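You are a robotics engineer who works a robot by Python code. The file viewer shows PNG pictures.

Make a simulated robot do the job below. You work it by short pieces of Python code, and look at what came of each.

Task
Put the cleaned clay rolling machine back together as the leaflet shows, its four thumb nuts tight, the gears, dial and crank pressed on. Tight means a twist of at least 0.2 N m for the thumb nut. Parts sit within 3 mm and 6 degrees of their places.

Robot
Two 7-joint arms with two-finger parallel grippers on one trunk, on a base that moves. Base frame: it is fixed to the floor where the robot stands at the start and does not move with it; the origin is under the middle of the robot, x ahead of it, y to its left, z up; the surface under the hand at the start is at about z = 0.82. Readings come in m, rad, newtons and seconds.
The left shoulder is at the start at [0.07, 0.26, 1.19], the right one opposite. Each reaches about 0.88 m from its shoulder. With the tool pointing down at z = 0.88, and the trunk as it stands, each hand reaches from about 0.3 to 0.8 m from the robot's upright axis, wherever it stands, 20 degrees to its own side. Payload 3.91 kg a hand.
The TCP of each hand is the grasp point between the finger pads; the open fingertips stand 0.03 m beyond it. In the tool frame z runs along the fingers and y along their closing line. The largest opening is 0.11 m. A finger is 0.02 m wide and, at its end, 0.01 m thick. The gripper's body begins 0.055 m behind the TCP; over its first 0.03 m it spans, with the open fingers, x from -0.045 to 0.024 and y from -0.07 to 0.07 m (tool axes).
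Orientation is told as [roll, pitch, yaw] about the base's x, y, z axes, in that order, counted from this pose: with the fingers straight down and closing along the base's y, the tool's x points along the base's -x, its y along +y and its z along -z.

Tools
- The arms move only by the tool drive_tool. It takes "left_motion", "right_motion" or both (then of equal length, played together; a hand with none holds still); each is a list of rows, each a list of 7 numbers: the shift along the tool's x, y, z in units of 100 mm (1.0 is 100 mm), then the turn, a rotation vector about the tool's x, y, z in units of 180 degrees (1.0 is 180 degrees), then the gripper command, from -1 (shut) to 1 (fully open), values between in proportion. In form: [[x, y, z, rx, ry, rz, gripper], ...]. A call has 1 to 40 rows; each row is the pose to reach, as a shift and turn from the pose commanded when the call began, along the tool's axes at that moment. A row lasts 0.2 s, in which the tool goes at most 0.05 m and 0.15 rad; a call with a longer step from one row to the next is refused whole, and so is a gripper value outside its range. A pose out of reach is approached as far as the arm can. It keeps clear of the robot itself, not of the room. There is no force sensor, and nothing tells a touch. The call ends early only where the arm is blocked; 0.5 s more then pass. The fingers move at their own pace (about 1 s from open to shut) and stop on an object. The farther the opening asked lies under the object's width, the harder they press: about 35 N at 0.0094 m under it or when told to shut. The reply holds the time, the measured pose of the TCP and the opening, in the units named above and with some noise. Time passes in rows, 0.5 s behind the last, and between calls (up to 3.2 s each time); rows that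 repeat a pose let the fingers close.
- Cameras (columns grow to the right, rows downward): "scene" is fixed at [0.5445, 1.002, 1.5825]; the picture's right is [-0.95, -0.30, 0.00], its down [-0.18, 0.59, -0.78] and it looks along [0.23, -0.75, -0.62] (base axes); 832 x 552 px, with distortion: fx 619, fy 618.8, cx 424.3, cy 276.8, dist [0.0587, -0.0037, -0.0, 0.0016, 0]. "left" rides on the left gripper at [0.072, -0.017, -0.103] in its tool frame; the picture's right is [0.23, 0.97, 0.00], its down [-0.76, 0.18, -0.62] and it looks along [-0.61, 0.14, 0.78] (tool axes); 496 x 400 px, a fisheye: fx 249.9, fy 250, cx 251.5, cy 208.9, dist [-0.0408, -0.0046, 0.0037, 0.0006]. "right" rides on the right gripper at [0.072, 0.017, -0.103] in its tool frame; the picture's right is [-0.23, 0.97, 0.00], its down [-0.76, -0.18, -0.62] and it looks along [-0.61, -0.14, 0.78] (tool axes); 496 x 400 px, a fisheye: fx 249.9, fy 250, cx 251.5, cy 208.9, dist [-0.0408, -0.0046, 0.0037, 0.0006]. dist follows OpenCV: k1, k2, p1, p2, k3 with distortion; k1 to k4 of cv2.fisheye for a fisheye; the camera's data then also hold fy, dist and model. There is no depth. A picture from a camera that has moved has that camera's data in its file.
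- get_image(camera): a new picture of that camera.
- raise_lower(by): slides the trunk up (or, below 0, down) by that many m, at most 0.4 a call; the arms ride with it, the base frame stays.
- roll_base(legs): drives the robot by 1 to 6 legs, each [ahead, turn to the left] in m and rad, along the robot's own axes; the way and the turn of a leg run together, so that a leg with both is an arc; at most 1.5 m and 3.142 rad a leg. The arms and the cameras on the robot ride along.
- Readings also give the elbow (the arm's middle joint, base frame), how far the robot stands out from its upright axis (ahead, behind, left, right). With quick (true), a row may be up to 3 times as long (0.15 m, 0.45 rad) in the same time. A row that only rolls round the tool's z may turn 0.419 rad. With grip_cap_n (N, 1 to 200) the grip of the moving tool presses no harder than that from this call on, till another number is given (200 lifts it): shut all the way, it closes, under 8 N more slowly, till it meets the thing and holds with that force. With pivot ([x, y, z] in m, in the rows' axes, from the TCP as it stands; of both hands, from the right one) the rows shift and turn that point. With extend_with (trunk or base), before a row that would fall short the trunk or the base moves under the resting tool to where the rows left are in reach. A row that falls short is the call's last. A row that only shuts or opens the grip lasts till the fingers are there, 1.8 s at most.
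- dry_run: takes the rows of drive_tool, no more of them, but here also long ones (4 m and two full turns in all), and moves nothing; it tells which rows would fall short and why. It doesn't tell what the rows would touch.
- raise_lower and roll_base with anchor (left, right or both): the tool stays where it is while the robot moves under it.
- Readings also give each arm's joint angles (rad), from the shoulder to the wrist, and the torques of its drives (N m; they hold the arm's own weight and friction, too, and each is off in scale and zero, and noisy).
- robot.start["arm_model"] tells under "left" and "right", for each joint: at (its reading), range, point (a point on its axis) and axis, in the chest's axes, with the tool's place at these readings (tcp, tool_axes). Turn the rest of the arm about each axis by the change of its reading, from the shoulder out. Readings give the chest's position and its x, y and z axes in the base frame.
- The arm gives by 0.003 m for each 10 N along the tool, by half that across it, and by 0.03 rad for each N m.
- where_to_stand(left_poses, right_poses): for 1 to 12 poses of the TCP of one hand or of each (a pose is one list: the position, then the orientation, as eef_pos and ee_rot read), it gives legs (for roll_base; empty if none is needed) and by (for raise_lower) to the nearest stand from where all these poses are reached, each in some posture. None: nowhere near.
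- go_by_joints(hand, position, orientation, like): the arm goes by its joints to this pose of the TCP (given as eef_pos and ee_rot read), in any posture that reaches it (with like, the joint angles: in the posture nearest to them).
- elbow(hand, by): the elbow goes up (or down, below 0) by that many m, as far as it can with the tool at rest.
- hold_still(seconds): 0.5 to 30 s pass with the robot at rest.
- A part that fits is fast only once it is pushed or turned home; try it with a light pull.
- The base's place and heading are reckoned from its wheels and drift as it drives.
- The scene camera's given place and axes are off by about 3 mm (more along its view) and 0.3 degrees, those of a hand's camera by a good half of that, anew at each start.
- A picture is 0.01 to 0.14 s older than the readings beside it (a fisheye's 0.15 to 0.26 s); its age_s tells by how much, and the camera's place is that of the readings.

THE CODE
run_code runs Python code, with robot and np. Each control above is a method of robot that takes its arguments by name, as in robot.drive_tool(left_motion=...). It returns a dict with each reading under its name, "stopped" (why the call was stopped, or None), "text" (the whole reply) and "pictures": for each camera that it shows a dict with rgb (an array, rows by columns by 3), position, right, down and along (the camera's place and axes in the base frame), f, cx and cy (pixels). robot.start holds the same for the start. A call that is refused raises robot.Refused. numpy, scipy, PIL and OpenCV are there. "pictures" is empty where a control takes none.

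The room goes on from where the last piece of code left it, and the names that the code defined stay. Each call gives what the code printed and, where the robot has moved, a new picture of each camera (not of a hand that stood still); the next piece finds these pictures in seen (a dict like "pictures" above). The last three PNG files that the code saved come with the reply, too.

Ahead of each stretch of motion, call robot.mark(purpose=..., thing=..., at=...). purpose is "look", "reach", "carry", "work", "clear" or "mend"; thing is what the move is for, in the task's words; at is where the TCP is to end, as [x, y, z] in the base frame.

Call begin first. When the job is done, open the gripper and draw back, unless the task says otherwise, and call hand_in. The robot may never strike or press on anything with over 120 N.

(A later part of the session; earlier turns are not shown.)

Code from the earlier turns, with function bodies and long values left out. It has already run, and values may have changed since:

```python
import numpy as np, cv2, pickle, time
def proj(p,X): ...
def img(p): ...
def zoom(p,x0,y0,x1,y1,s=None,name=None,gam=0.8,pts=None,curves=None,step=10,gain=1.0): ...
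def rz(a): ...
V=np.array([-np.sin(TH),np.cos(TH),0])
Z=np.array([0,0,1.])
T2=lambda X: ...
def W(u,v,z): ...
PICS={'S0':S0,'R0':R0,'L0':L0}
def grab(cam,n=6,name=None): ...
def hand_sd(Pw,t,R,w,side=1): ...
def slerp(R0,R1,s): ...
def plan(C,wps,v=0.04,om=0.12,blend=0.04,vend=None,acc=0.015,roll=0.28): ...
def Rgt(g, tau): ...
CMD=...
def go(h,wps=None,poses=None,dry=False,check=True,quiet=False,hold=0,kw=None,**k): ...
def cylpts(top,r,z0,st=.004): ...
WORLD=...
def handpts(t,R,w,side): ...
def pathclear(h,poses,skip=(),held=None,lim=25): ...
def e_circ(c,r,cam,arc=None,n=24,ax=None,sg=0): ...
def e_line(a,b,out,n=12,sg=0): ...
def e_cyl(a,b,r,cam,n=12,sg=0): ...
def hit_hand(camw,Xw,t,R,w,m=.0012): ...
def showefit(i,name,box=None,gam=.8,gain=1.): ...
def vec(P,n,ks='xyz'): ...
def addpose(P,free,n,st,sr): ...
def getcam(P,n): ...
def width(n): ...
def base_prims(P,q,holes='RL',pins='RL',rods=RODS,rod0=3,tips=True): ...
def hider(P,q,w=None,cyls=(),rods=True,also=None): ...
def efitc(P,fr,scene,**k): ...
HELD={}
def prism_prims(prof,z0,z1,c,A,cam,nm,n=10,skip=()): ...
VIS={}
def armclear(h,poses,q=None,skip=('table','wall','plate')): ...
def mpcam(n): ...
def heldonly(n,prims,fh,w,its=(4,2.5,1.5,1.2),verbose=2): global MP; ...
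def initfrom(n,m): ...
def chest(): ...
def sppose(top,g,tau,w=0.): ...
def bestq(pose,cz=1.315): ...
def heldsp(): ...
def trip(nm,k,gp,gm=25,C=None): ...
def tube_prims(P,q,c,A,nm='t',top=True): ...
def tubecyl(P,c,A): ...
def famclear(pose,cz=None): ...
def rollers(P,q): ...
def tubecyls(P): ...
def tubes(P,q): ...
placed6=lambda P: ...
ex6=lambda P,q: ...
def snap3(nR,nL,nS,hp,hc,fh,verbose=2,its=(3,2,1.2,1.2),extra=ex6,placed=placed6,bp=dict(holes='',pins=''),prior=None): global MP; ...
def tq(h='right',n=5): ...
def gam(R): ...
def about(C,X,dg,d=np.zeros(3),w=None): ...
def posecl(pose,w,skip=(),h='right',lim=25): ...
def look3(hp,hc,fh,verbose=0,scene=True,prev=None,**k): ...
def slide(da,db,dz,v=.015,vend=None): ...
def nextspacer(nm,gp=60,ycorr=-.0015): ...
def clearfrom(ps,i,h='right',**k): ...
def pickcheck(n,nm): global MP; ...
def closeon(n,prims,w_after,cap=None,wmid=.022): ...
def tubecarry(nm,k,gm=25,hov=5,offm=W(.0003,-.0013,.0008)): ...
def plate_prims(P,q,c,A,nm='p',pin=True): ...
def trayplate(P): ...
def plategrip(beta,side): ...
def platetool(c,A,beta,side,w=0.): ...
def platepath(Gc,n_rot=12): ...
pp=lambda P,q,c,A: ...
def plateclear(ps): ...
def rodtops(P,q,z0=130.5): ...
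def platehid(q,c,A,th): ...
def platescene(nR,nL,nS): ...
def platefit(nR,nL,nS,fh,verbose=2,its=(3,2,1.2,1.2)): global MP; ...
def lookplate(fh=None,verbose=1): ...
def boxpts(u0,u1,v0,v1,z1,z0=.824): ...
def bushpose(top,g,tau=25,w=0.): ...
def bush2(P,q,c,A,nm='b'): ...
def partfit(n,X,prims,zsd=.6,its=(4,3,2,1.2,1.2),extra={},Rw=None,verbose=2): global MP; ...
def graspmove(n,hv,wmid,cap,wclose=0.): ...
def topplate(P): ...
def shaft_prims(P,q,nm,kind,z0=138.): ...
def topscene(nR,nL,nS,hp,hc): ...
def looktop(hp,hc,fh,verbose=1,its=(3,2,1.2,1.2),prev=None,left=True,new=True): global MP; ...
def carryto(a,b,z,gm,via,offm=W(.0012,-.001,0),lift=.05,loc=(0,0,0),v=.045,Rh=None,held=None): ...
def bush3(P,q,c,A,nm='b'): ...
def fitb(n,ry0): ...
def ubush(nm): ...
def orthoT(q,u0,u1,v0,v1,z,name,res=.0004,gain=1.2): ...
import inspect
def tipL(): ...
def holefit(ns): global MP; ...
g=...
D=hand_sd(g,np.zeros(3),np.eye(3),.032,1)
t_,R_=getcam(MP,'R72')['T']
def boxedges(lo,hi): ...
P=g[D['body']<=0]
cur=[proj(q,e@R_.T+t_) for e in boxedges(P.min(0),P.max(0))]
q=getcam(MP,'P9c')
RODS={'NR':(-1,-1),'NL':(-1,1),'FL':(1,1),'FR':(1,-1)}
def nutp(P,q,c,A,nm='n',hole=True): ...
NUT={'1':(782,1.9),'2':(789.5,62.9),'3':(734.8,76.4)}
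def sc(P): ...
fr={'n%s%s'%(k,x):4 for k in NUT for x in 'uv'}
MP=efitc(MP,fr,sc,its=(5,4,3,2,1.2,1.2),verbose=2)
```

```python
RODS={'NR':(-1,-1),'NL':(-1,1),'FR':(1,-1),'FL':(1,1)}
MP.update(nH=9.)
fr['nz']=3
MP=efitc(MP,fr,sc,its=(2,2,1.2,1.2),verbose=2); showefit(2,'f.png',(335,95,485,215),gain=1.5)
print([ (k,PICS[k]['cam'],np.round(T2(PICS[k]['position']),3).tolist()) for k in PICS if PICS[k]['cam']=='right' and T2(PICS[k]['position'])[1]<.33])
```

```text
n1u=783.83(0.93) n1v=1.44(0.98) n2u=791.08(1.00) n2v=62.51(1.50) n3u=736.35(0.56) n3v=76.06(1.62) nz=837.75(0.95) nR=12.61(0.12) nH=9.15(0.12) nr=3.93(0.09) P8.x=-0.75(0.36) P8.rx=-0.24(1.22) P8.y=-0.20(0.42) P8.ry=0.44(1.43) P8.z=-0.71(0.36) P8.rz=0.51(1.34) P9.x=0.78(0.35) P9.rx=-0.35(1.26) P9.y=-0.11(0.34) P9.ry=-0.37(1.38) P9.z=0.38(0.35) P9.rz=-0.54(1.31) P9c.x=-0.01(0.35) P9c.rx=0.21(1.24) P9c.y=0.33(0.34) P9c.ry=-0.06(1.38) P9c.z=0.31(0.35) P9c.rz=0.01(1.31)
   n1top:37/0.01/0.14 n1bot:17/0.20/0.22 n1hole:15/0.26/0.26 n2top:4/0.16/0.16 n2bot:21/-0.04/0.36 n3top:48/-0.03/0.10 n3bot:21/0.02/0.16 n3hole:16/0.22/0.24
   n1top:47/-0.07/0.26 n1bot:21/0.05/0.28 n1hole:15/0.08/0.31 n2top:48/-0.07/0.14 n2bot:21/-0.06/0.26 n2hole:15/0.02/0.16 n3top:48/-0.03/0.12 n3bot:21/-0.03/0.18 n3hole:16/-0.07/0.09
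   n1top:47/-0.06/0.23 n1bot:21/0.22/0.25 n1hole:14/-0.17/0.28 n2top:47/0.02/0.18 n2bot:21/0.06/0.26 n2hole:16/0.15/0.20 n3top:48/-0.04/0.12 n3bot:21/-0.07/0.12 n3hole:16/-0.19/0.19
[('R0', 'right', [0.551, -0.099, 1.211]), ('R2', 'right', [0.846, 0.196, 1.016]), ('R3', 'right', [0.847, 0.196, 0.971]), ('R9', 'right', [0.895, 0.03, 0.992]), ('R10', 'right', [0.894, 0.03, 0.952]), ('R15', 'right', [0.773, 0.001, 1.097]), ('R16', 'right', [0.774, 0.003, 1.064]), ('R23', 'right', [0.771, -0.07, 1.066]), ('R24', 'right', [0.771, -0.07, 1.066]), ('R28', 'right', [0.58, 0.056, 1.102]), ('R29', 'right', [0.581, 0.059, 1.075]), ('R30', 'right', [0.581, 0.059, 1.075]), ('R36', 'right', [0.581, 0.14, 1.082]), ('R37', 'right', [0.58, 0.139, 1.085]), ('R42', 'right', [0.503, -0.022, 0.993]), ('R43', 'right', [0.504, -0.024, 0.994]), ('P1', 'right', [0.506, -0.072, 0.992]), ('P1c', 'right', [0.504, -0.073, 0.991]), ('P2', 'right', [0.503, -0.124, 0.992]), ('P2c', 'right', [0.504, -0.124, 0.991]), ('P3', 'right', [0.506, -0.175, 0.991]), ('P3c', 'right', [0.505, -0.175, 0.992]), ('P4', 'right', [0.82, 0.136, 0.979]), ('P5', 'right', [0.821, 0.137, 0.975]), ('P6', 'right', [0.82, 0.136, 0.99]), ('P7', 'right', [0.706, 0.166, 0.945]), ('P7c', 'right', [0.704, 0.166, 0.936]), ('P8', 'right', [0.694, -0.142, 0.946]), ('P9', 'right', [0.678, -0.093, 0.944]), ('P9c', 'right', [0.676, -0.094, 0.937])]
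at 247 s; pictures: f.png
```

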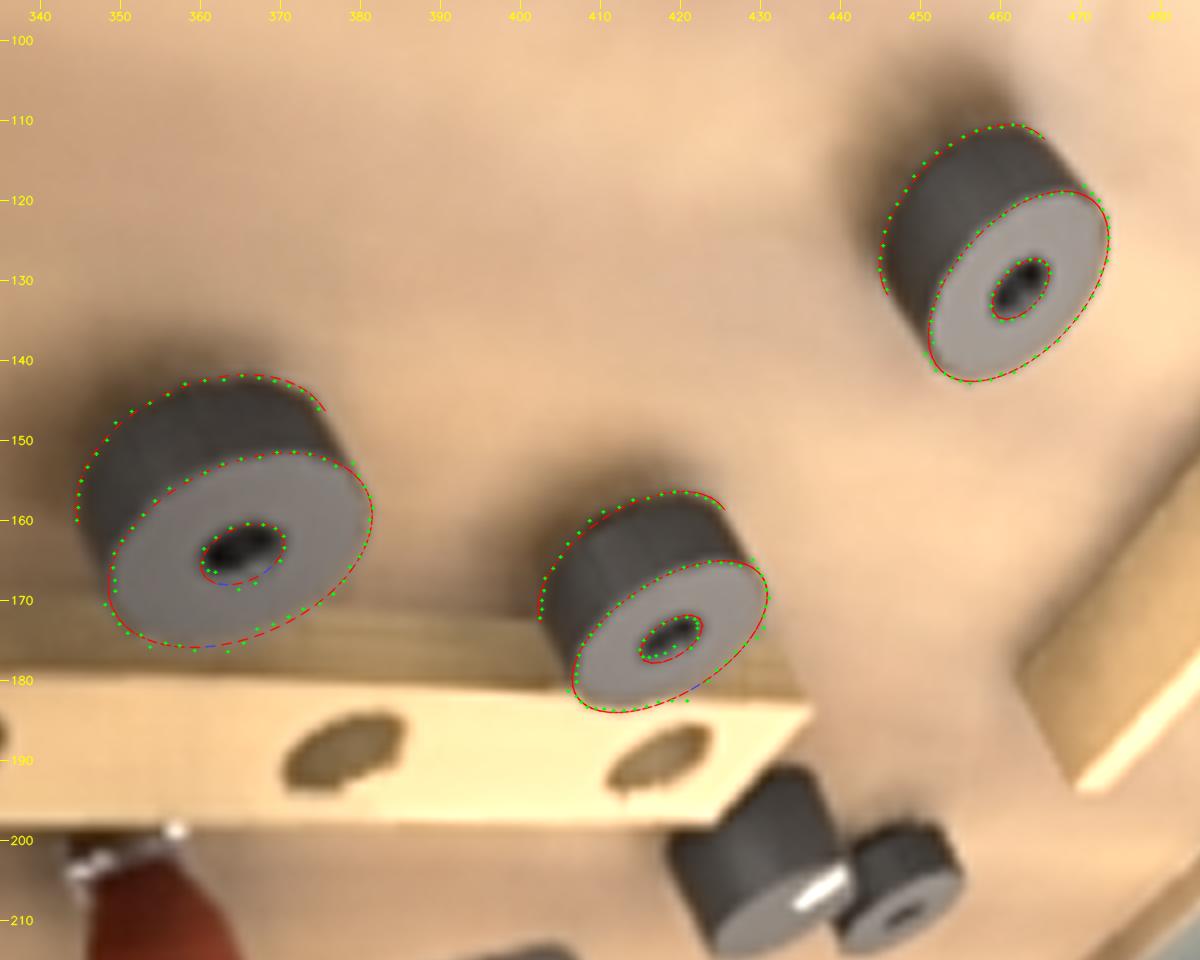

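```python
NUT['4']=(848.2,170.3); MP.update(n4u=848.2,n4v=170.3)
NS=['R15','R16','R23','P4','P7','P7c','P9','P9c','R9','R10']
def vis(q,X):
    uv=proj(q,X); return (uv[0]>20)&(uv[0]<476)&(uv[1]>15)&(uv[1]<215)
def sc(P):
    out=[]
    for n in NS:
        q=getcam(P,n); pr={}
        for k in NUT:
            X=W(P['n%su'%k]*1e-3,P['n%sv'%k]*1e-3,P['nz']*1e-3)
            if k in VN[n]: pr.update(nutp(P,q,X,np.eye(3),'n'+k,hole=False))
        out.append((q,pr,lambda nm,Y,q=q,n=n:hit_hand(q['position'],Y,*q['T'],width(n),.003)))
    return out
for n in NS: mpcam(n)
VN={n:[k for k in NUT if vis(getcam(MP,n),W(MP['n%su'%k]*1e-3,MP['n%sv'%k]*1e-3,.837))] for n in NS}; print(VN)
NS=[n for n in NS if VN[n]]
fr={'n%s%s'%(k,x):4 for k in NUT for x in 'uv'}; fr.update(nz=3,nR=1,nH=1.5)
for n in NS: addpose(MP,fr,n,1,2)
MP2=efitc(MP,fr,sc,its=(4,3,2,1.2,1.2),verbose=2)
showefit(NS.index('P7'),'f.png',gain=1.5)
print([k for k in PICS if PICS[k]['cam']=='left'][:8])
q=grab('scene',12); zoom(q,255,265,305,330,name='s.png',gain=1.1)
zoom(q,420,185,520,235,name='s2.png',gain=1.6)
```

```text
{'R15': ['1', '2', '3', '4'], 'R16': ['1', '2', '3', '4'], 'R23': ['1', '2', '3', '4'], 'P4': ['4'], 'P7': [], 'P7c': [], 'P9': ['1', '2', '3', '4'], 'P9c': ['1', '2', '3', '4'], 'R9': ['2', '3', '4'], 'R10': ['2', '4']}
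n1u=782.73(0.37) n1v=1.71(0.37) n2u=789.80(0.37) n2v=62.64(0.42) n3u=735.32(0.39) n3v=75.91(0.44) n4u=848.75(0.42) n4v=170.14(0.64) nz=837.44(0.61) nR=12.65(0.05) nH=8.98(0.09) R15.x=0.06(0.45) R15.rx=-0.61(1.87) R15.y=-1.13(0.46) R15.ry=0.16(1.74) R15.z=-0.17(0.58) R15.rz=-0.95(1.25) R16.x=0.82(0.42) R16.rx=0.07(1.88) R16.y=-0.81(0.43) R16.ry=-1.05(1.75) R16.z=0.69(0.54) R16.rz=0.26(1.25) R23.x=0.01(0.44) R23.rx=0.57(1.85) R23.y=-0.75(0.48) R23.ry=-0.35(1.81) R23.z=0.46(0.59) R23.rz=-1.23(1.47) P4.x=0.06(0.47) P4.rx=-0.09(1.98) P4.y=-0.25(0.53) P4.ry=-0.12(1.98) P4.z=0.23(0.64) P4.rz=-0.03(1.99) P9.x=0.32(0.58) P9.rx=-0.51(1.39) P9.y=0.73(0.42) P9.ry=-1.17(1.26) P9.z=-0.36(0.51) P9.rz=0.08(1.41) P9c.x=-0.52(0.58) P9c.rx=-0.25(1.36) P9c.y=1.17(0.42) P9c.ry=-0.55(1.24) P9c.z=-0.34(0.51) P9c.rz=0.31(1.41) R9.x=0.73(0.52) R9.rx=0.28(1.87) R9.y=0.58(0.46) R9.ry=-0.18(1.88) R9.z=0.16(0.52) R9.rz=-0.30(1.54) R10.x=-1.31(0.51) R10.rx=0.06(1.95) R10.y=0.40(0.50) R10.ry=-0.26(1.95) R10.z=-0.63(0.53) R10.rz=0.70(1.92)
   n1top:48/-0.09/0.34 n1bot:21/-0.17/0.25 n2top:48/0.09/0.21 n2bot:21/-0.14/0.32 n3top:48/-0.03/0.18 n3bot:21/-0.13/0.17 n4top:48/-0.06/0.15 n4bot:20/0.09/0.14
   n1top:48/-0.12/0.30 n1bot:21/-0.32/0.32 n2top:48/0.04/0.19 n2bot:21/-0.11/0.23 n3top:48/0.01/0.16 n3bot:21/-0.04/0.11 n4top:27/0.01/0.14 n4bot:19/0.10/0.15
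   n1top:48/-0.12/0.22 n1bot:21/-0.09/0.18 n2top:48/0.04/0.17 n2bot:19/0.05/0.20 n3top:48/0.03/0.16 n3bot:21/0.09/0.10 n4bot:9/-0.23/0.23
   n4top:48/0.08/0.32 n4bot:21/-0.04/0.12
   n1top:47/0.02/0.25 n1bot:21/0.03/0.28 n2top:48/0.05/0.13 n2bot:21/-0.01/0.33 n3top:48/0.01/0.14 n3bot:21/0.01/0.18 n4top:39/0.02/0.06 n4bot:20/0.10/0.69
   n1top:46/-0.03/0.24 n1bot:21/0.25/0.26 n2top:47/0.12/0.19 n2bot:21/-0.00/0.29 n3top:48/0.01/0.14 n3bot:21/-0.05/0.14 n4top:34/-0.01/0.07 n4bot:17/-0.14/0.42
   n2top:22/0.01/0.21 n2bot:10/0.17/0.48 n4top:48/-0.04/0.20 n4bot:21/0.15/0.15
   n2bot:6/0.17/0.43 n4top:33/-0.00/0.24 n4bot:21/0.05/0.11
Traceback (most recent call last):
  File "code180", line 20, in <module>
    showefit(NS.index('P7'),'f.png',gain=1.5)
             ~~~~~~~~^^^^^^
ValueError: 'P7' is not in list
at 247 s; pictures: none, as the robot has not moved
```

```python
for k in ['nz','nR','nH']+['n%s%s'%(k,x) for k in NUT for x in 'uv']: MP[k]=MP2[k]
LS=[k for k in PICS if PICS[k]['cam']=='left']; 
for k in LS[:4]+LS[-1:]:
    q=getcam(MP,k) if k+'.x' in MP else PICS[k]; print(k,np.round(T2(q['position']),3),[np.round(proj(q,W(MP['n%su'%j]*1e-3,MP['n%sv'%j]*1e-3,.83))).tolist() for j in NUT])
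q=grab('scene',16); zoom(q,420,185,520,235,name='s2.png',gain=1.6)
zoom(q,250,260,310,330,name='s.png',gain=1.1)
q=grab('left',12); zoom(q,370,180,470,260,name='l.png',gain=1.2)
```

```text
L0 [0.477 0.283 1.273] [[73.0, 124.0], [91.0, 136.0], [101.0, 117.0], [123.0, 175.0]]
L1 [0.606 0.868 1.273] [[-26.0, 2.0], [-19.0, 7.0], [-12.0, -10.0], [-11.0, 34.0]]
L2 [0.635 0.534 0.9  ] [[-15.0, 58.0], [-3.0, 53.0], [-27.0, 53.0], [50.0, 43.0]]
L4 [0.635 0.535 0.9  ] [[-14.0, 58.0], [-2.0, 53.0], [-27.0, 53.0], [50.0, 44.0]]
L72 [0.635 0.531 0.9  ] [[-14.0, 58.0], [-1.0, 53.0], [-26.0, 53.0], [52.0, 43.0]]
at 247 s; pictures: s2.png, s.png, l.png
```

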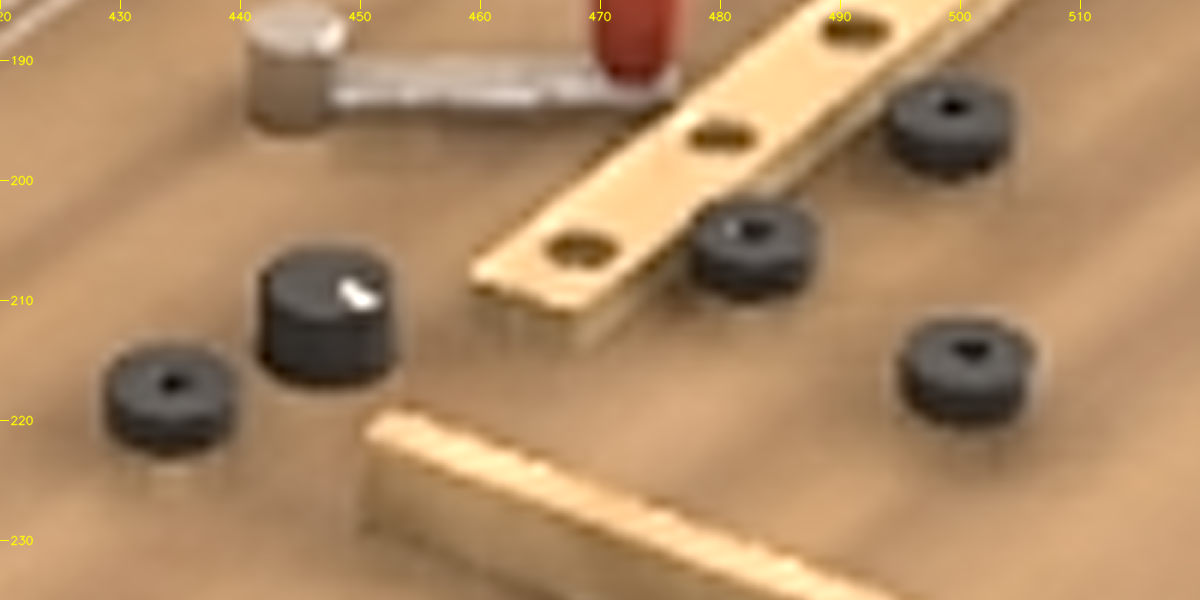

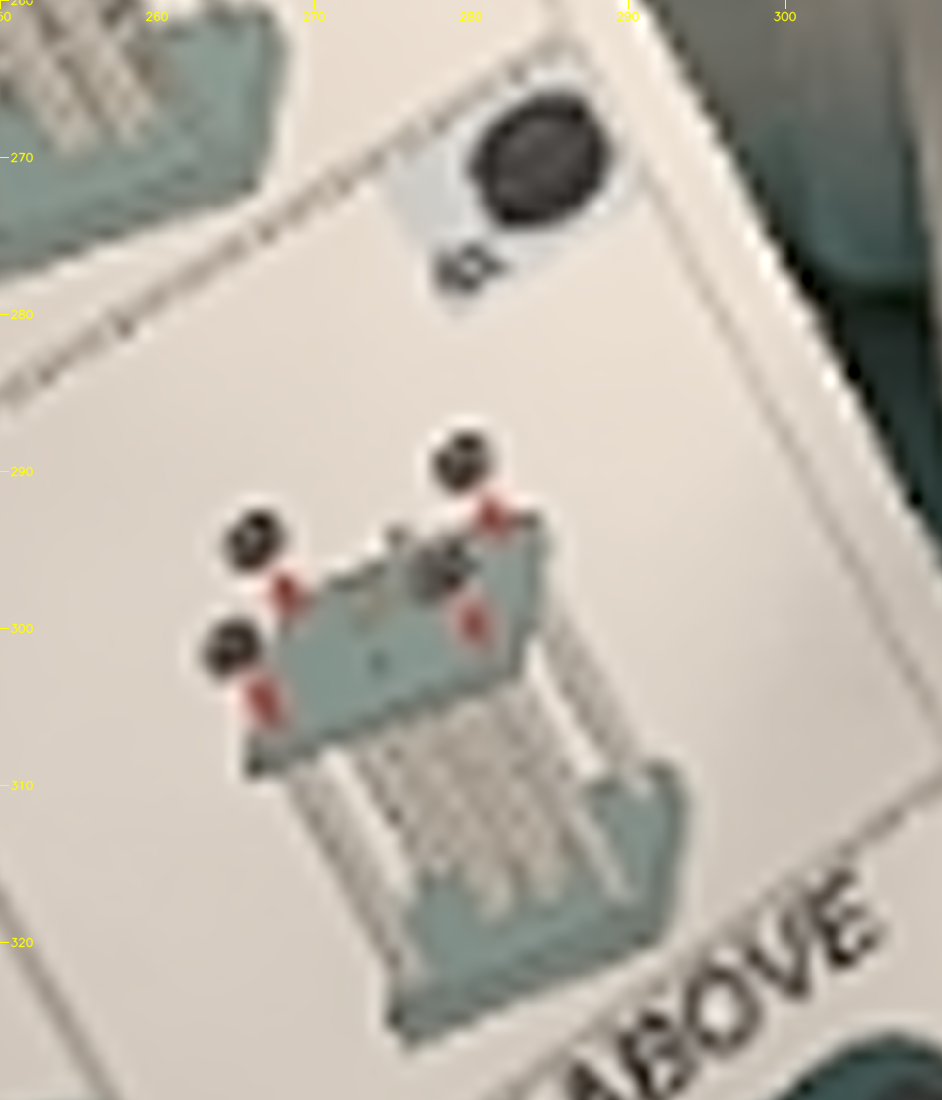

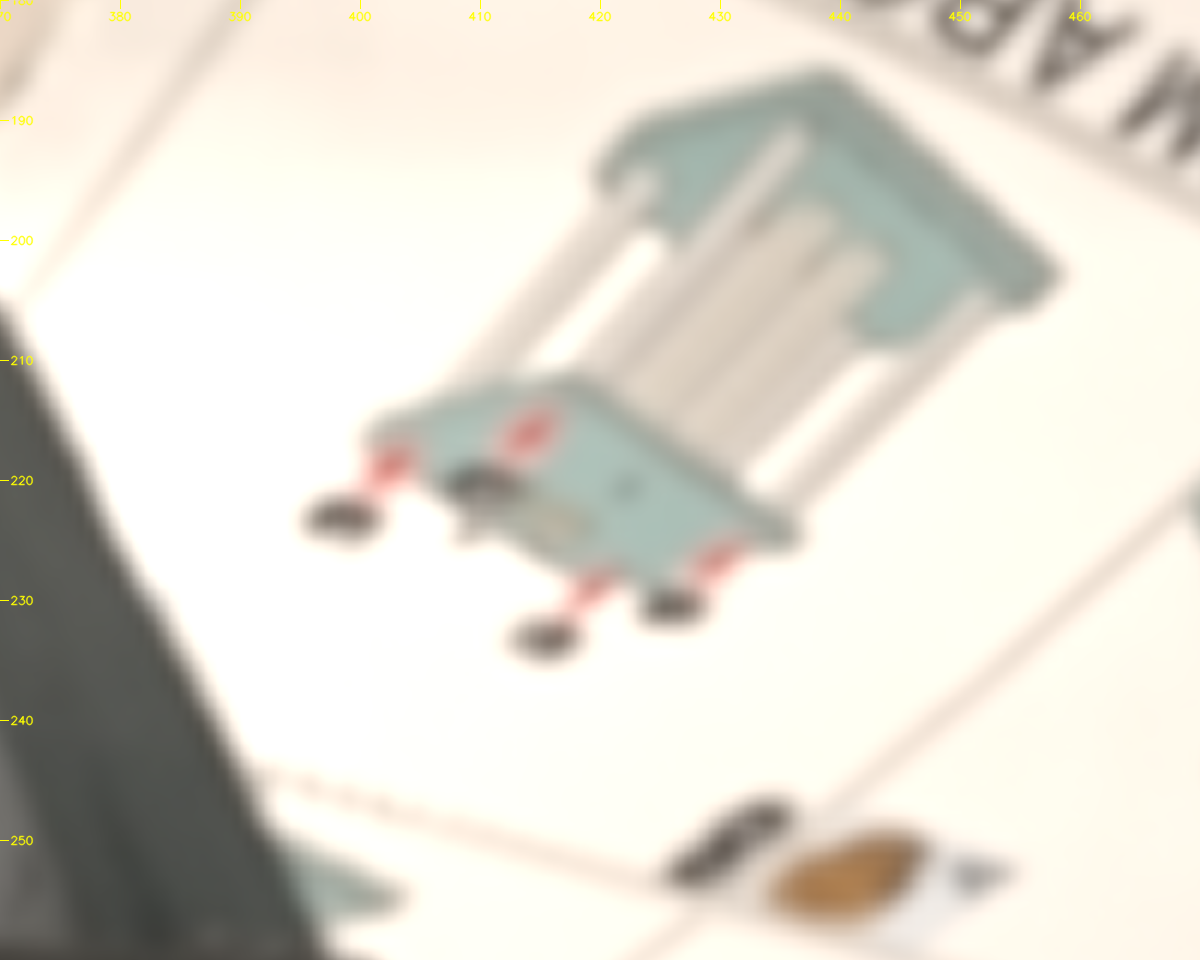

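```python
NT=np.array([0,-.55,22.5])*1e-3
def nutX(k): return W(MP['n%su'%k]*1e-3,MP['n%sv'%k]*1e-3,MP['nz']*1e-3)
for k in NUT: WORLD['nut'+k]=cylpts(nutX(k),.0127,.828)
def nutpose(k,g,w=.034,up=0.): R=Rgt(g,0); return (nutX(k)-R@NT+Z*up,R,w)
C=CMD['right']; H=nutpose('3',195,up=.0125)
wps=[(C[0]+Z*.024-V*.008,C[1],.03),(C[0]+Z*.026-V*.09,slerp(C[1],H[1],.15),.032),(H[0]+Z*.05+V*.02,slerp(C[1],H[1],.95),.034),H]
ps=plan(C,wps,v=.045,om=.14,blend=[.012,.06,.04],slow=(.015,.01))
print(len(ps),pathclear('right',ps),armclear('right',ps)); print(posecl(nutpose('3',195),.034)); go('right',poses=ps,dry=True);
```

```text
18 {'scrR': (16.5, 'finger', 0), 'rS': (16.0, 'finger', 0), 'rL': (10.1, 'finger', 0), 'top': (7.5, 'finger', 0), 'pin': (23.0, 'finger', 0), 'U1': (13.9, 'finger', 0), 'U2': (5.2, 'finger', 0), 'FR': (15.0, 'finger', 2), 'nut3': (6.5, 'finger', 17), 'table': (21.9, 'finger', 17)} {'shelf': (33.2, 1, 2), 'qend': [1.53, 1.44, -2.24, 1.52, -0.87, 0.03, -1.31], 'ikerr': np.float64(0.0001)}
{'table': (9.4, 'finger'), 'nut3': (4.1, 'finger')}
18 rows: every row is in reach
at 247 s; pictures: scene
```

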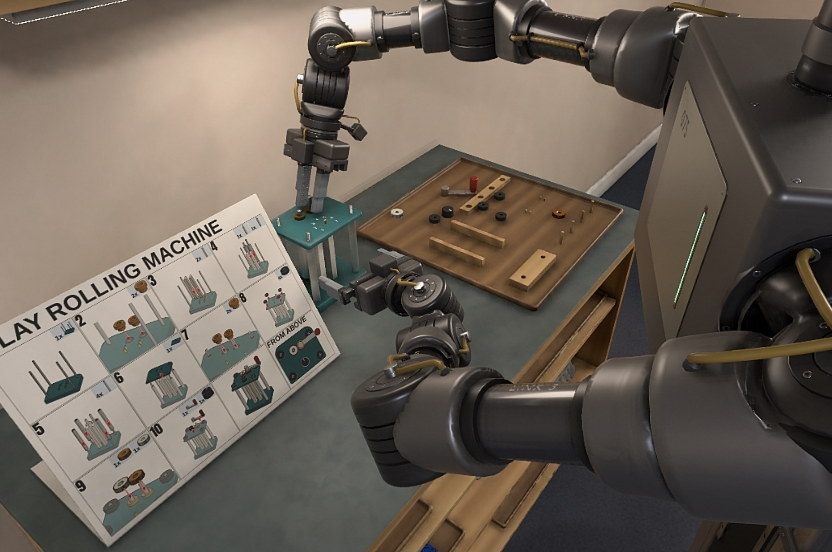

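```python
robot.mark(purpose='reach',thing='thumb nut',at=nutpose('3',195)[0].round(4).tolist())
go('right',poses=ps,hold=2)
grab('right',5,'P10'); c=partfit('P10',nutX('3'),nutp,zsd=1.5,its=(6,4,3,2,1.2,1.2)); showefit(0,'f.png',(190,110,330,230),gain=1.5)
```

```text
t 251.3 rows 20 stopped None TCP uvz [0.7358 0.0756 0.8715] err mm uvz [ 0.3  0.2 -0.9] rot mrad [-3.   3.4 -6. ] w 0.0336 q [1.487, 1.454, -2.157, 1.522, -0.906, 0.021, -1.309] tq [9.19, 0.94, 5.94, 0.02, -0.24, 0.18, -0.08] chest 1.3059
Xx=0.73(0.32) Xy=-0.24(0.14) Xz=-0.91(0.66)
   ntop:48/0.16/0.29 nbot:21/-0.09/0.14 nhole:14/0.22/0.60
[0.7361 0.0759 0.8365] [ 0.8018  0.2883 35.0541]
at 251 s; pictures: scene, right, f.png
```

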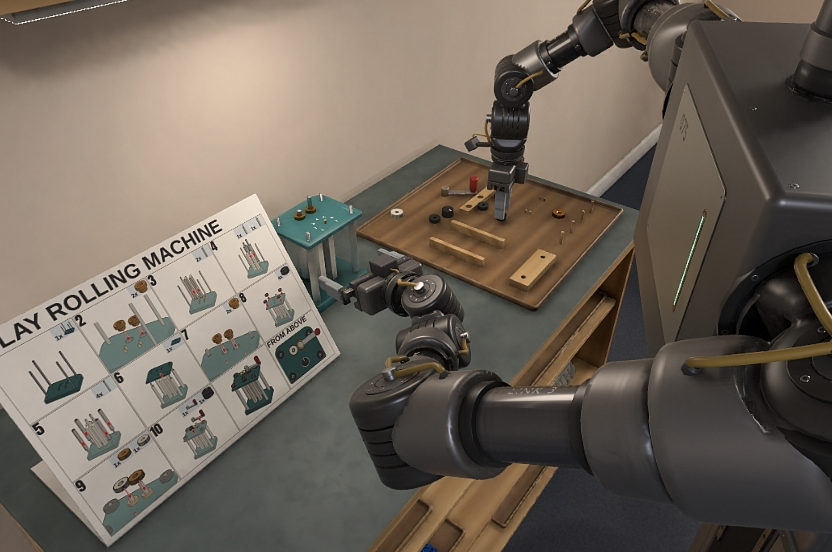

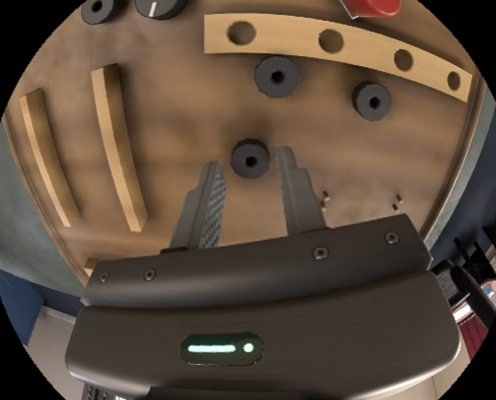

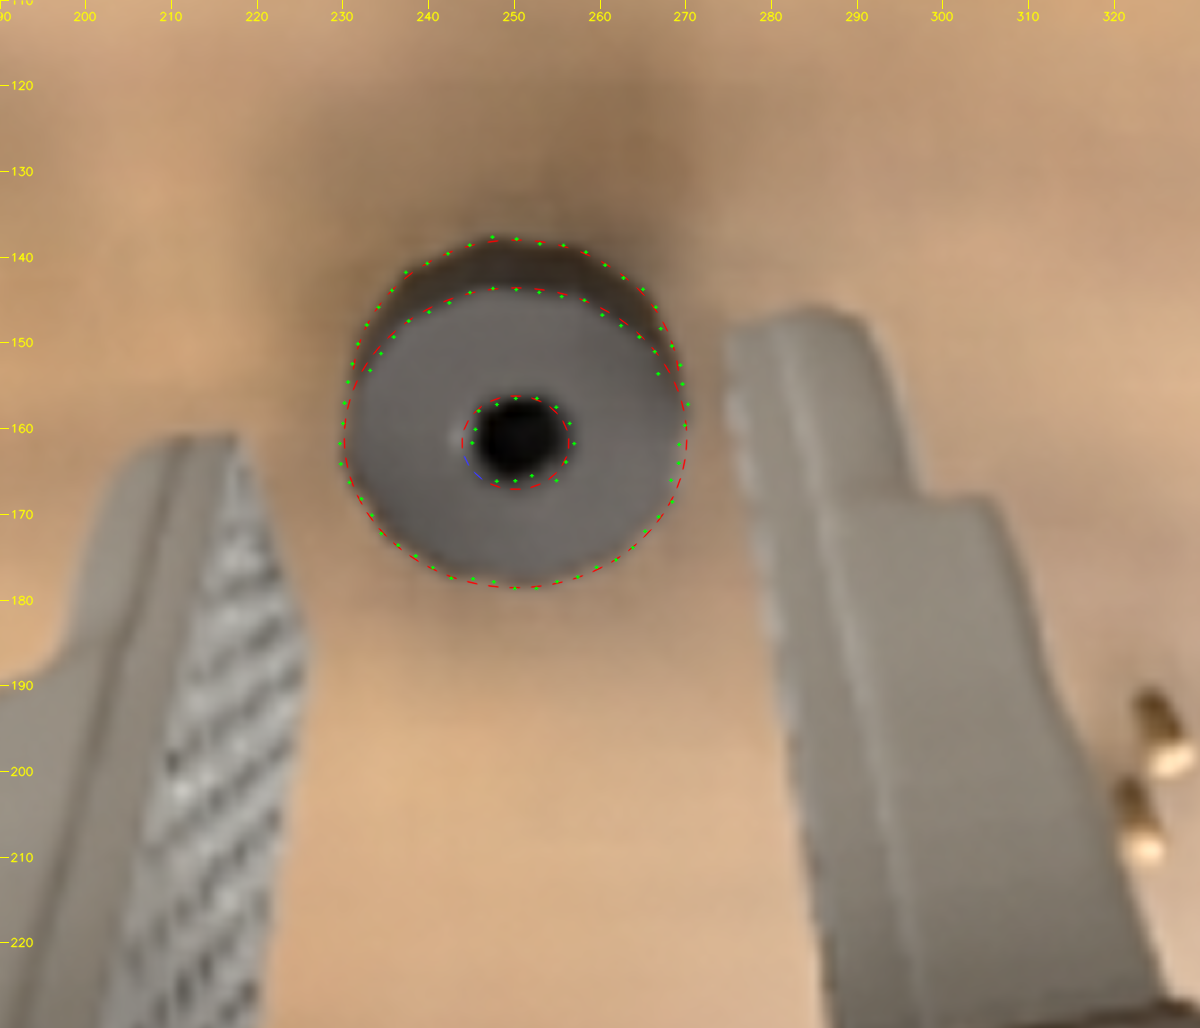

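```python
MP.update(nF=12.5,nyaw=0.,nr=3.6)
def nut12(P,q,c,A,nm='n',yaw=None,hole=False):
    """c: centre of the top face; a flat's normal lies at angle yaw (deg) from A's x"""
    cam=q['position']; z=A[:,2]*1e-3; h=(cam-c)@A[:,2]; pr={}; f=P['nF']*1e-3; y=np.radians(P['nyaw'] if yaw is None else yaw); cl=A.T@(cam-c)
    if q['cam']!='right':
        pr=nutp(P,q,c,A,nm,False)
        if nm+'top' in pr: pr[nm+'top']=e_circ(c,P['nR']*1e-3,cam,[-90,90],24,A); pr[nm+'bot']=e_circ(c-z*P['nH'],P['nR']*1e-3,cam,[100,260],24,A)
        return pr
    a0=np.arctan2(cl[1],cl[0]); key=(nm,id(q['f32']),'12')
    if key not in VIS: VIS[key]=int(np.round((a0-y)/np.radians(30)))
    k0=VIS[key]
    for j in range(-5,7):
        an=y+np.radians(30)*(k0+j); n_=A@np.array([np.cos(an),np.sin(an),0]); t_=np.cross(A[:,2],n_)*f*.268*.72
        if abs(j) not in (2,3): pr['%st%d'%(nm,j+5)]=e_line(c+n_*f-t_,c+n_*f+t_,n_,4)
        if abs(j)<=2: pr['%sb%d'%(nm,j+5)]=e_line(c+n_*f-t_-z*P['nH'],c+n_*f+t_-z*P['nH'],n_,4)
    if hole: pr[nm+'hole']=e_circ(c,P['nr']*1e-3,cam,[-100,100],16,A)
    return pr
def nutyaw(n,c,A=np.eye(3)):
    """angle of the flats from the wobble of the outline's radius"""
    q=getcam(MP,n); im=img(q).mean(2).astype(np.float32); cl=A.T@(q['position']-c); a0=np.degrees(np.arctan2(cl[1],cl[0])); out=[]
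    for dz,rng in ((0,np.arange(100,260,2.)),(MP['nH']*1e-3,np.arange(-75,75,2.)),(0,np.arange(-60,60,2.))):
        an=np.radians(a0+rng); rr=np.linspace(.0112,.0141,30); d=np.stack([np.cos(an),np.sin(an),0*an],1)@A.T
        X=c-A[:,2]*dz+rr[None,:,None]*d[:,None,:]; ok=~hit_hand(q['position'],X[:,-1],*q['T'],width(n),.001); uv=proj(q,X).astype(np.float32)
        g=np.abs(np.gradient(cv2.remap(im,uv[...,0],uv[...,1],cv2.INTER_CUBIC),axis=1))**2; r=(g*rr).sum(1)/g.sum(1)
        if ok.sum()<25: continue
        a_=an[ok]; M=np.stack([np.cos(12*a_),np.sin(12*a_)]+[(a_-a_.mean())**k for k in range(5)],1); co=np.linalg.lstsq(M,r[ok]*1e3,rcond=None)[0]; out.append(-(co[0]+1j*co[1]))
    s=sum(out); print('flats',[(round(np.degrees(np.angle(o))/12,1),round(abs(o),2)) for o in out]); return np.degrees(np.angle(s))/12
MP['nyaw']=nutyaw('P10',c)
c=partfit('P10',c,nut12,zsd=1.5,extra={'nyaw':5,'nH':.3},its=(2,1.5,1.2,1.2)); showefit(0,'f.png',(210,120,290,200),gain=1.5)
t_,R_=getcam(MP,'P10')['T']; ya=np.degrees(np.arctan2(R_[1,1],R_[0,1])); print('closing line',ya,'flat minus closing',(MP['nyaw']-ya+15)%30-15)
```

```text
flats [(np.float64(4.3), np.float64(0.19)), (np.float64(7.0), np.float64(0.21)), (np.float64(7.4), np.float64(0.21))]
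Xx=-0.10(0.34) Xy=0.08(0.15) Xz=-0.18(0.68) nyaw=6.79(1.90) nH=9.12(0.26)
   nt0:4/-0.02/0.05 nt1:4/0.05/0.11 nb3:4/-0.18/0.21 nt4:4/0.27/0.27 nb4:4/-0.06/0.06 nt5:4/0.11/0.11 nb5:4/-0.07/0.07 nt6:4/0.16/0.19 nb6:4/-0.09/0.09 nb7:4/-0.04/0.05 nt9:4/0.02/0.10 nt10:4/0.05/0.09 nt11:4/0.21/0.32
[0.736  0.076  0.8364] [ 0.7011  0.2137 35.2332]
closing line -94.03159514249724 flat minus closing 10.81943752968229
at 251 s; pictures: f.png
```

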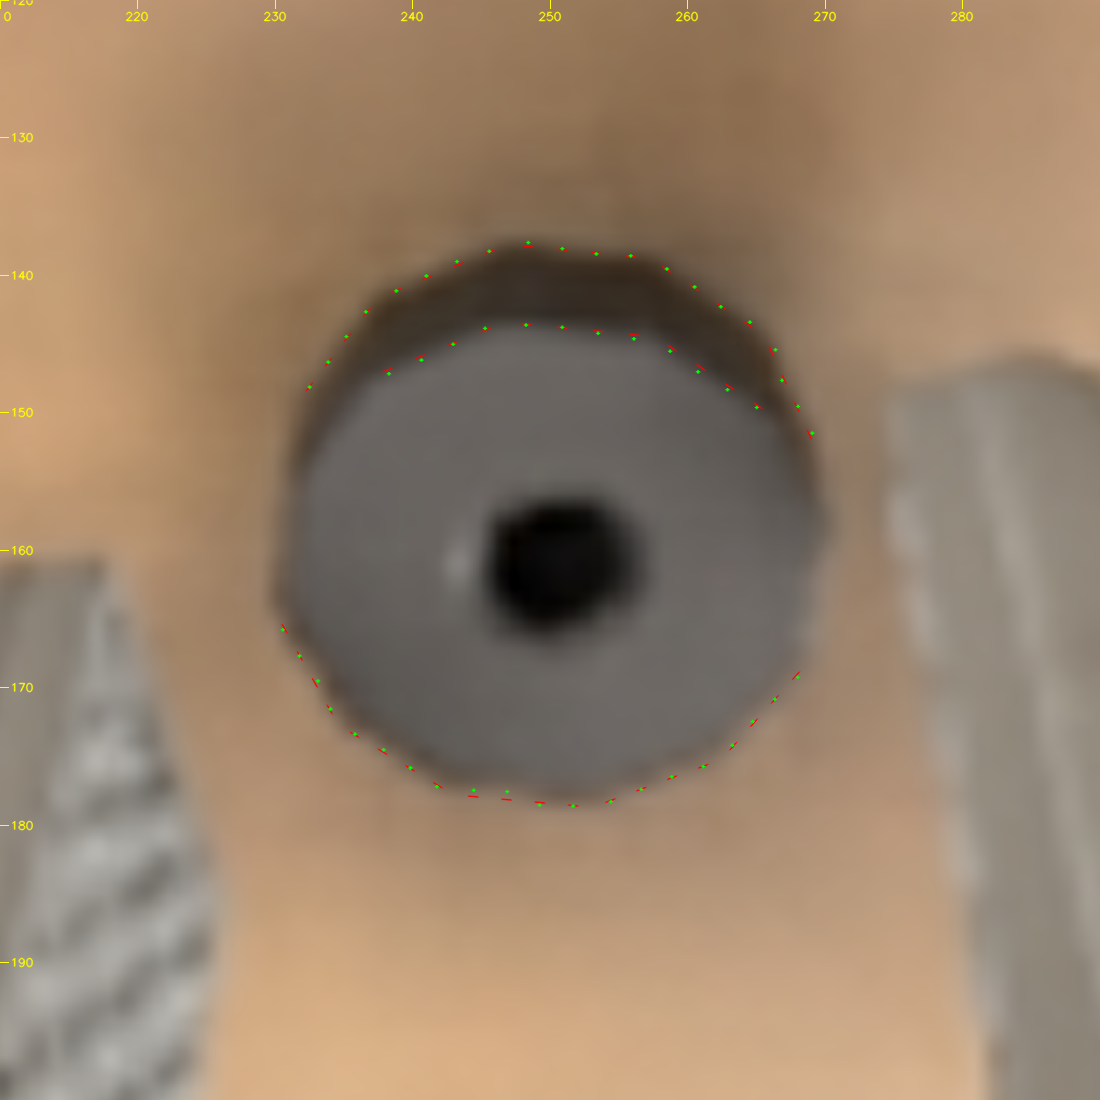

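```python
def graspturn(n,hv,dg,wmid,cap,nrow=3):
    q=getcam(MP,n); t_,R_=q['T']; C=CMD['right']; Rr=rz(np.radians(dg)); d=R_@vec(MP,'h_')-Rr@R_@hv; print('move',np.round(T2(d)*1e3,1),'turn',round(dg,1))
    ps=[(C[0]+np.array([d[0]*min(1,1.5*s),d[1]*min(1,1.5*s),d[2]*s]),rz(np.radians(dg)*min(1,1.5*s))@C[1],C[2]+(wmid-C[2])*s) for s in np.arange(1,nrow+1)/nrow]
    go('right',poses=ps+[(ps[-1][0],ps[-1][1],0.)],hold=1,kw=dict(grip_cap_n=cap))
    grab('right',5,n+'c'); initfrom(n+'c',n); q=getcam(MP,n+'c'); A=R_@HELD['R']; HELD['R']=q['T'][1].T@A; MP.update(h_x=hv[0]*1e3,h_y=hv[1]*1e3,h_z=hv[2]*1e3)
graspturn('P10',NT,10.8,.030,10)
c,A=heldonly('P10c',nut12,{'h_x':1.5,'h_y':1,'h_z':.8,'nyaw':5},width('P10c')); print(vec(MP,'h_')*1e3); showefit(0,'f.png',(210,120,290,200),gain=1.5)
```

```text
move [  0.9  -0.6 -12.7] turn 10.8
t 253.4 rows 5 stopped None TCP uvz [0.736  0.075  0.8589] err mm uvz [-0.4  0.2 -0.8] rot mrad [0.9 0.4 2.7] w 0.0248 q [1.449, 1.431, -2.171, 1.496, -0.85, 0.035, -1.501] tq [9.57, 1.39, 5.35, -0.49, -0.28, 0.18, -0.08] chest 1.3059
h_x=-1.64(0.29) h_y=-0.63(0.15) h_z=22.42(0.53) nyaw=6.69(2.04)
   nt0:4/-0.02/0.11 nt1:2/0.83/0.83 nb3:3/-0.13/0.13 nt4:4/0.17/0.17 nb4:4/-0.09/0.15 nt5:4/0.05/0.09 nb5:4/0.01/0.09 nt6:4/0.23/0.23 nb6:4/-0.11/0.11 nb7:2/-0.23/0.23 nt9:3/-0.04/0.04 nt10:4/0.24/0.24 nt11:4/0.07/0.22
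[0.7345 0.0753 0.8364] [ 0. -0.]
[-1.6447 -0.6258 22.4167]
at 253 s; pictures: scene, right, f.png
```

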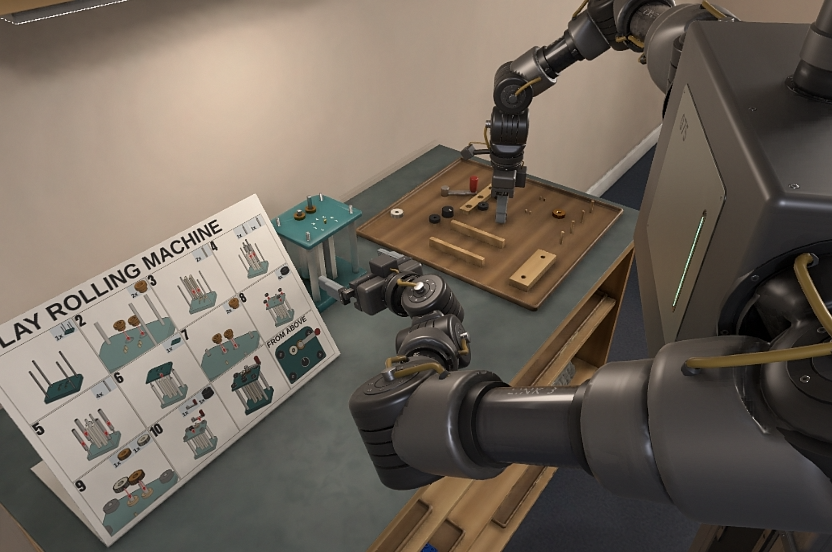

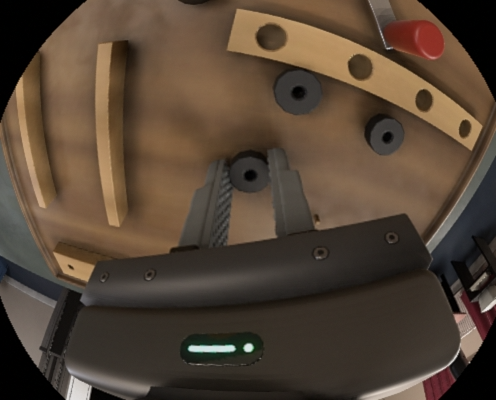

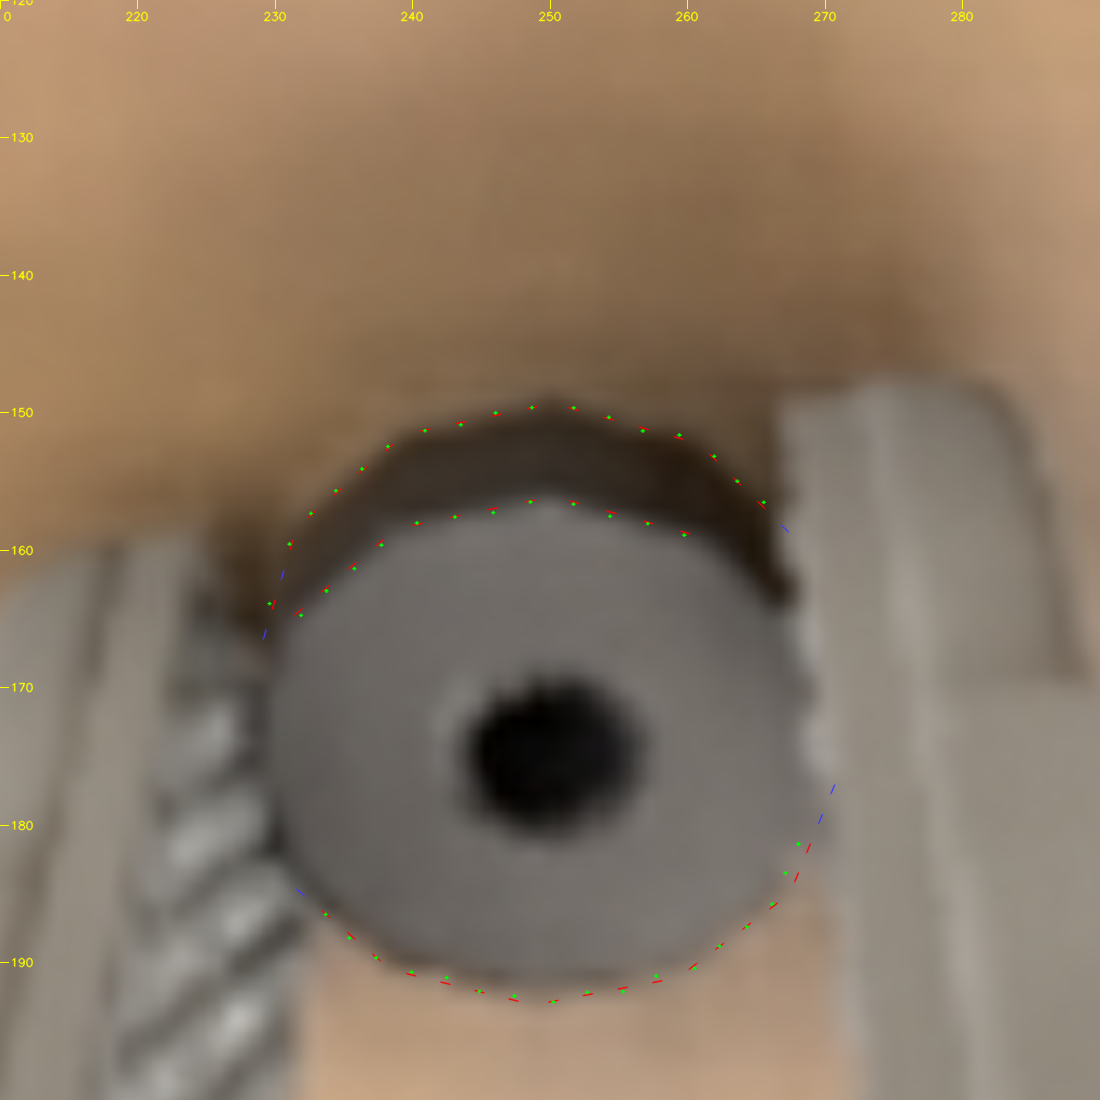

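```python
del WORLD['nut3']
hv=vec(MP,'h_'); held=(hv+np.array([0,0,.001]),hv+np.array([0,0,.002]),.0125)
ps=carryto(-37,-54,168,305,via=[((-30,-150,4),.6),((-2,-40,6),.97),((0,-8,4),1.)],held=held,offm=W(.0008,-.0006,0))
robot.mark(purpose='carry',thing='thumb nut',at=(ps[-1][0]-Z*.018).round(4).tolist())
go('right',poses=ps,hold=2)
nutcyl=lambda P,c,A:[(c,.0135,c[2]-.0095,c[2]+.0005),(c,.008,c[2]-.0135,c[2])]
FN={'h_x':.4,'h_y':.2,'h_z':.5}
c,A=looktop(nut12,nutcyl,FN,prev='none',its=(5,4,3,2,1.2,1.2),verbose=2); showefit(0,'f.png'); showefit(1,'g.png',(140,150,220,220),gain=1.0)
```

```text
18 {'table': (6.1, 'held', 0), 'NR': (3.2, 'held', 17), 'top': (17.5, 'held', 17)} {'shelf': (44.0, 1, 14), 'qend': [1.77, 0.71, -2.02, 1.39, -1.28, 0.2, -2.63], 'ikerr': np.float64(0.0001)}
t 257.7 rows 20 stopped None TCP uvz [0.8611 0.4219 1.0275] err mm uvz [ 0.4 -1.4 -0.5] rot mrad [ 0.2  2.6 -0.9] w 0.0248 q [1.796, 0.696, -2.089, 1.393, -1.234, 0.232, -2.613] tq [22.55, -2.3, 6.66, -0.95, -0.18, 0.09, -0.02] chest 1.3062
h_x=-1.53(0.18) h_y=-0.56(0.11) h_z=22.25(0.31) R73.x=3.45(0.11) R73.rx=-1.03(1.53) R73.y=0.22(0.14) R73.ry=-0.81(1.27) R73.z=-0.82(0.19) R73.rz=0.49(1.13) sdx=0.29(0.07) sdy=0.34(0.08) L73.x=0.52(0.27) L73.rx=-0.56(1.13) L73.y=-0.53(0.18) L73.ry=0.28(1.55) L73.z=-0.88(0.23) L73.rz=0.04(1.41)
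   tipNL:10/0.13/0.18 tipFR:10/-0.23/0.23 tipFL:10/-0.09/0.09 eN:14/-0.20/0.20 thrNL:12/0.03/0.22 thrFR:12/-0.56/0.56 thrFL:8/0.42/0.48 Sshaft:14/0.03/0.38 Stip:5/0.57/0.57 Lshaft:13/0.03/0.14 Ltip:6/0.73/0.73 peN:17/-0.40/0.40 peF:18/-0.02/0.03 peL:14/-0.24/0.24 ppf:2/0.81/0.81 pps:8/-0.19/0.19 ppt:4/0.12/0.12 U1top:27/0.07/0.57 U1fl:13/0.31/0.45 U2top:29/-0.13/0.13 U2fl:13/-0.11/0.17 nt0:3/-0.14/0.16 nt1:2/-0.16/0.16 nb3:3/0.01/0.01 nt4:4/0.48/0.48 nb4:4/0.10/0.10 nt5:4/0.21/0.21 nb5:3/0.17/0.17 nt6:3/0.58/0.58 nb6:4/-0.08/0.08 nb7:3/-0.07/0.07 nt9:3/0.17/0.17 nt10:4/0.39/0.39 nt11:4/0.33/0.33
   tipNR:3/0.01/0.50 tipNL:2/-0.84/0.84 eN:14/-0.19/0.19 eR:7/0.17/0.17 TNLbody:40/-0.19/0.27 TNLbot:8/-0.01/0.07 TFRbody:40/0.47/0.47 TFRbot:8/-0.31/0.32 TNRbody:39/0.18/0.66 TNRbot:8/-0.23/0.26 thrNR:8/0.39/0.39 thrNL:8/-0.04/0.13 Lshaft:2/-0.27/0.27 peN:17/-0.09/0.11 peL:18/0.04/0.08 nside:4/-0.91/0.91 nbot:4/0.68/0.68
   TFLbody:3/-0.05/0.06 TNLbody:14/-0.11/0.17 TNRbody:33/-0.07/0.44 TNRbot:5/0.15/0.15 thrNR:13/-0.02/0.29 thrNL:14/-0.04/0.39 thrFR:13/0.67/0.71 thrFL:14/0.46/0.59 Sshaft:14/0.05/0.44 Stip:7/0.34/0.34 Lshaft:14/0.03/0.27 Ltip:7/0.97/0.97 peN:18/0.08/0.08 peF:15/0.14/0.14 peL:14/0.30/0.30 U1top:10/-0.37/0.37 U1fl:13/0.08/0.14 U2top:9/-0.03/0.13 U2fl:13/-0.32/0.32 ntop:7/-0.08/0.09 nbot:6/0.16/0.16
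held at [-35.19 -52.34 167.45] tilt [1.3 0.8]
R73 [ 2.67  0.91 -0.72] [-0.8  1.3 -1.1] reading [ 0.4 -1.4 -0.5] prior [-0.5 -0.4  0.1]
at 258 s; pictures: scene, right, f.png, g.png
```

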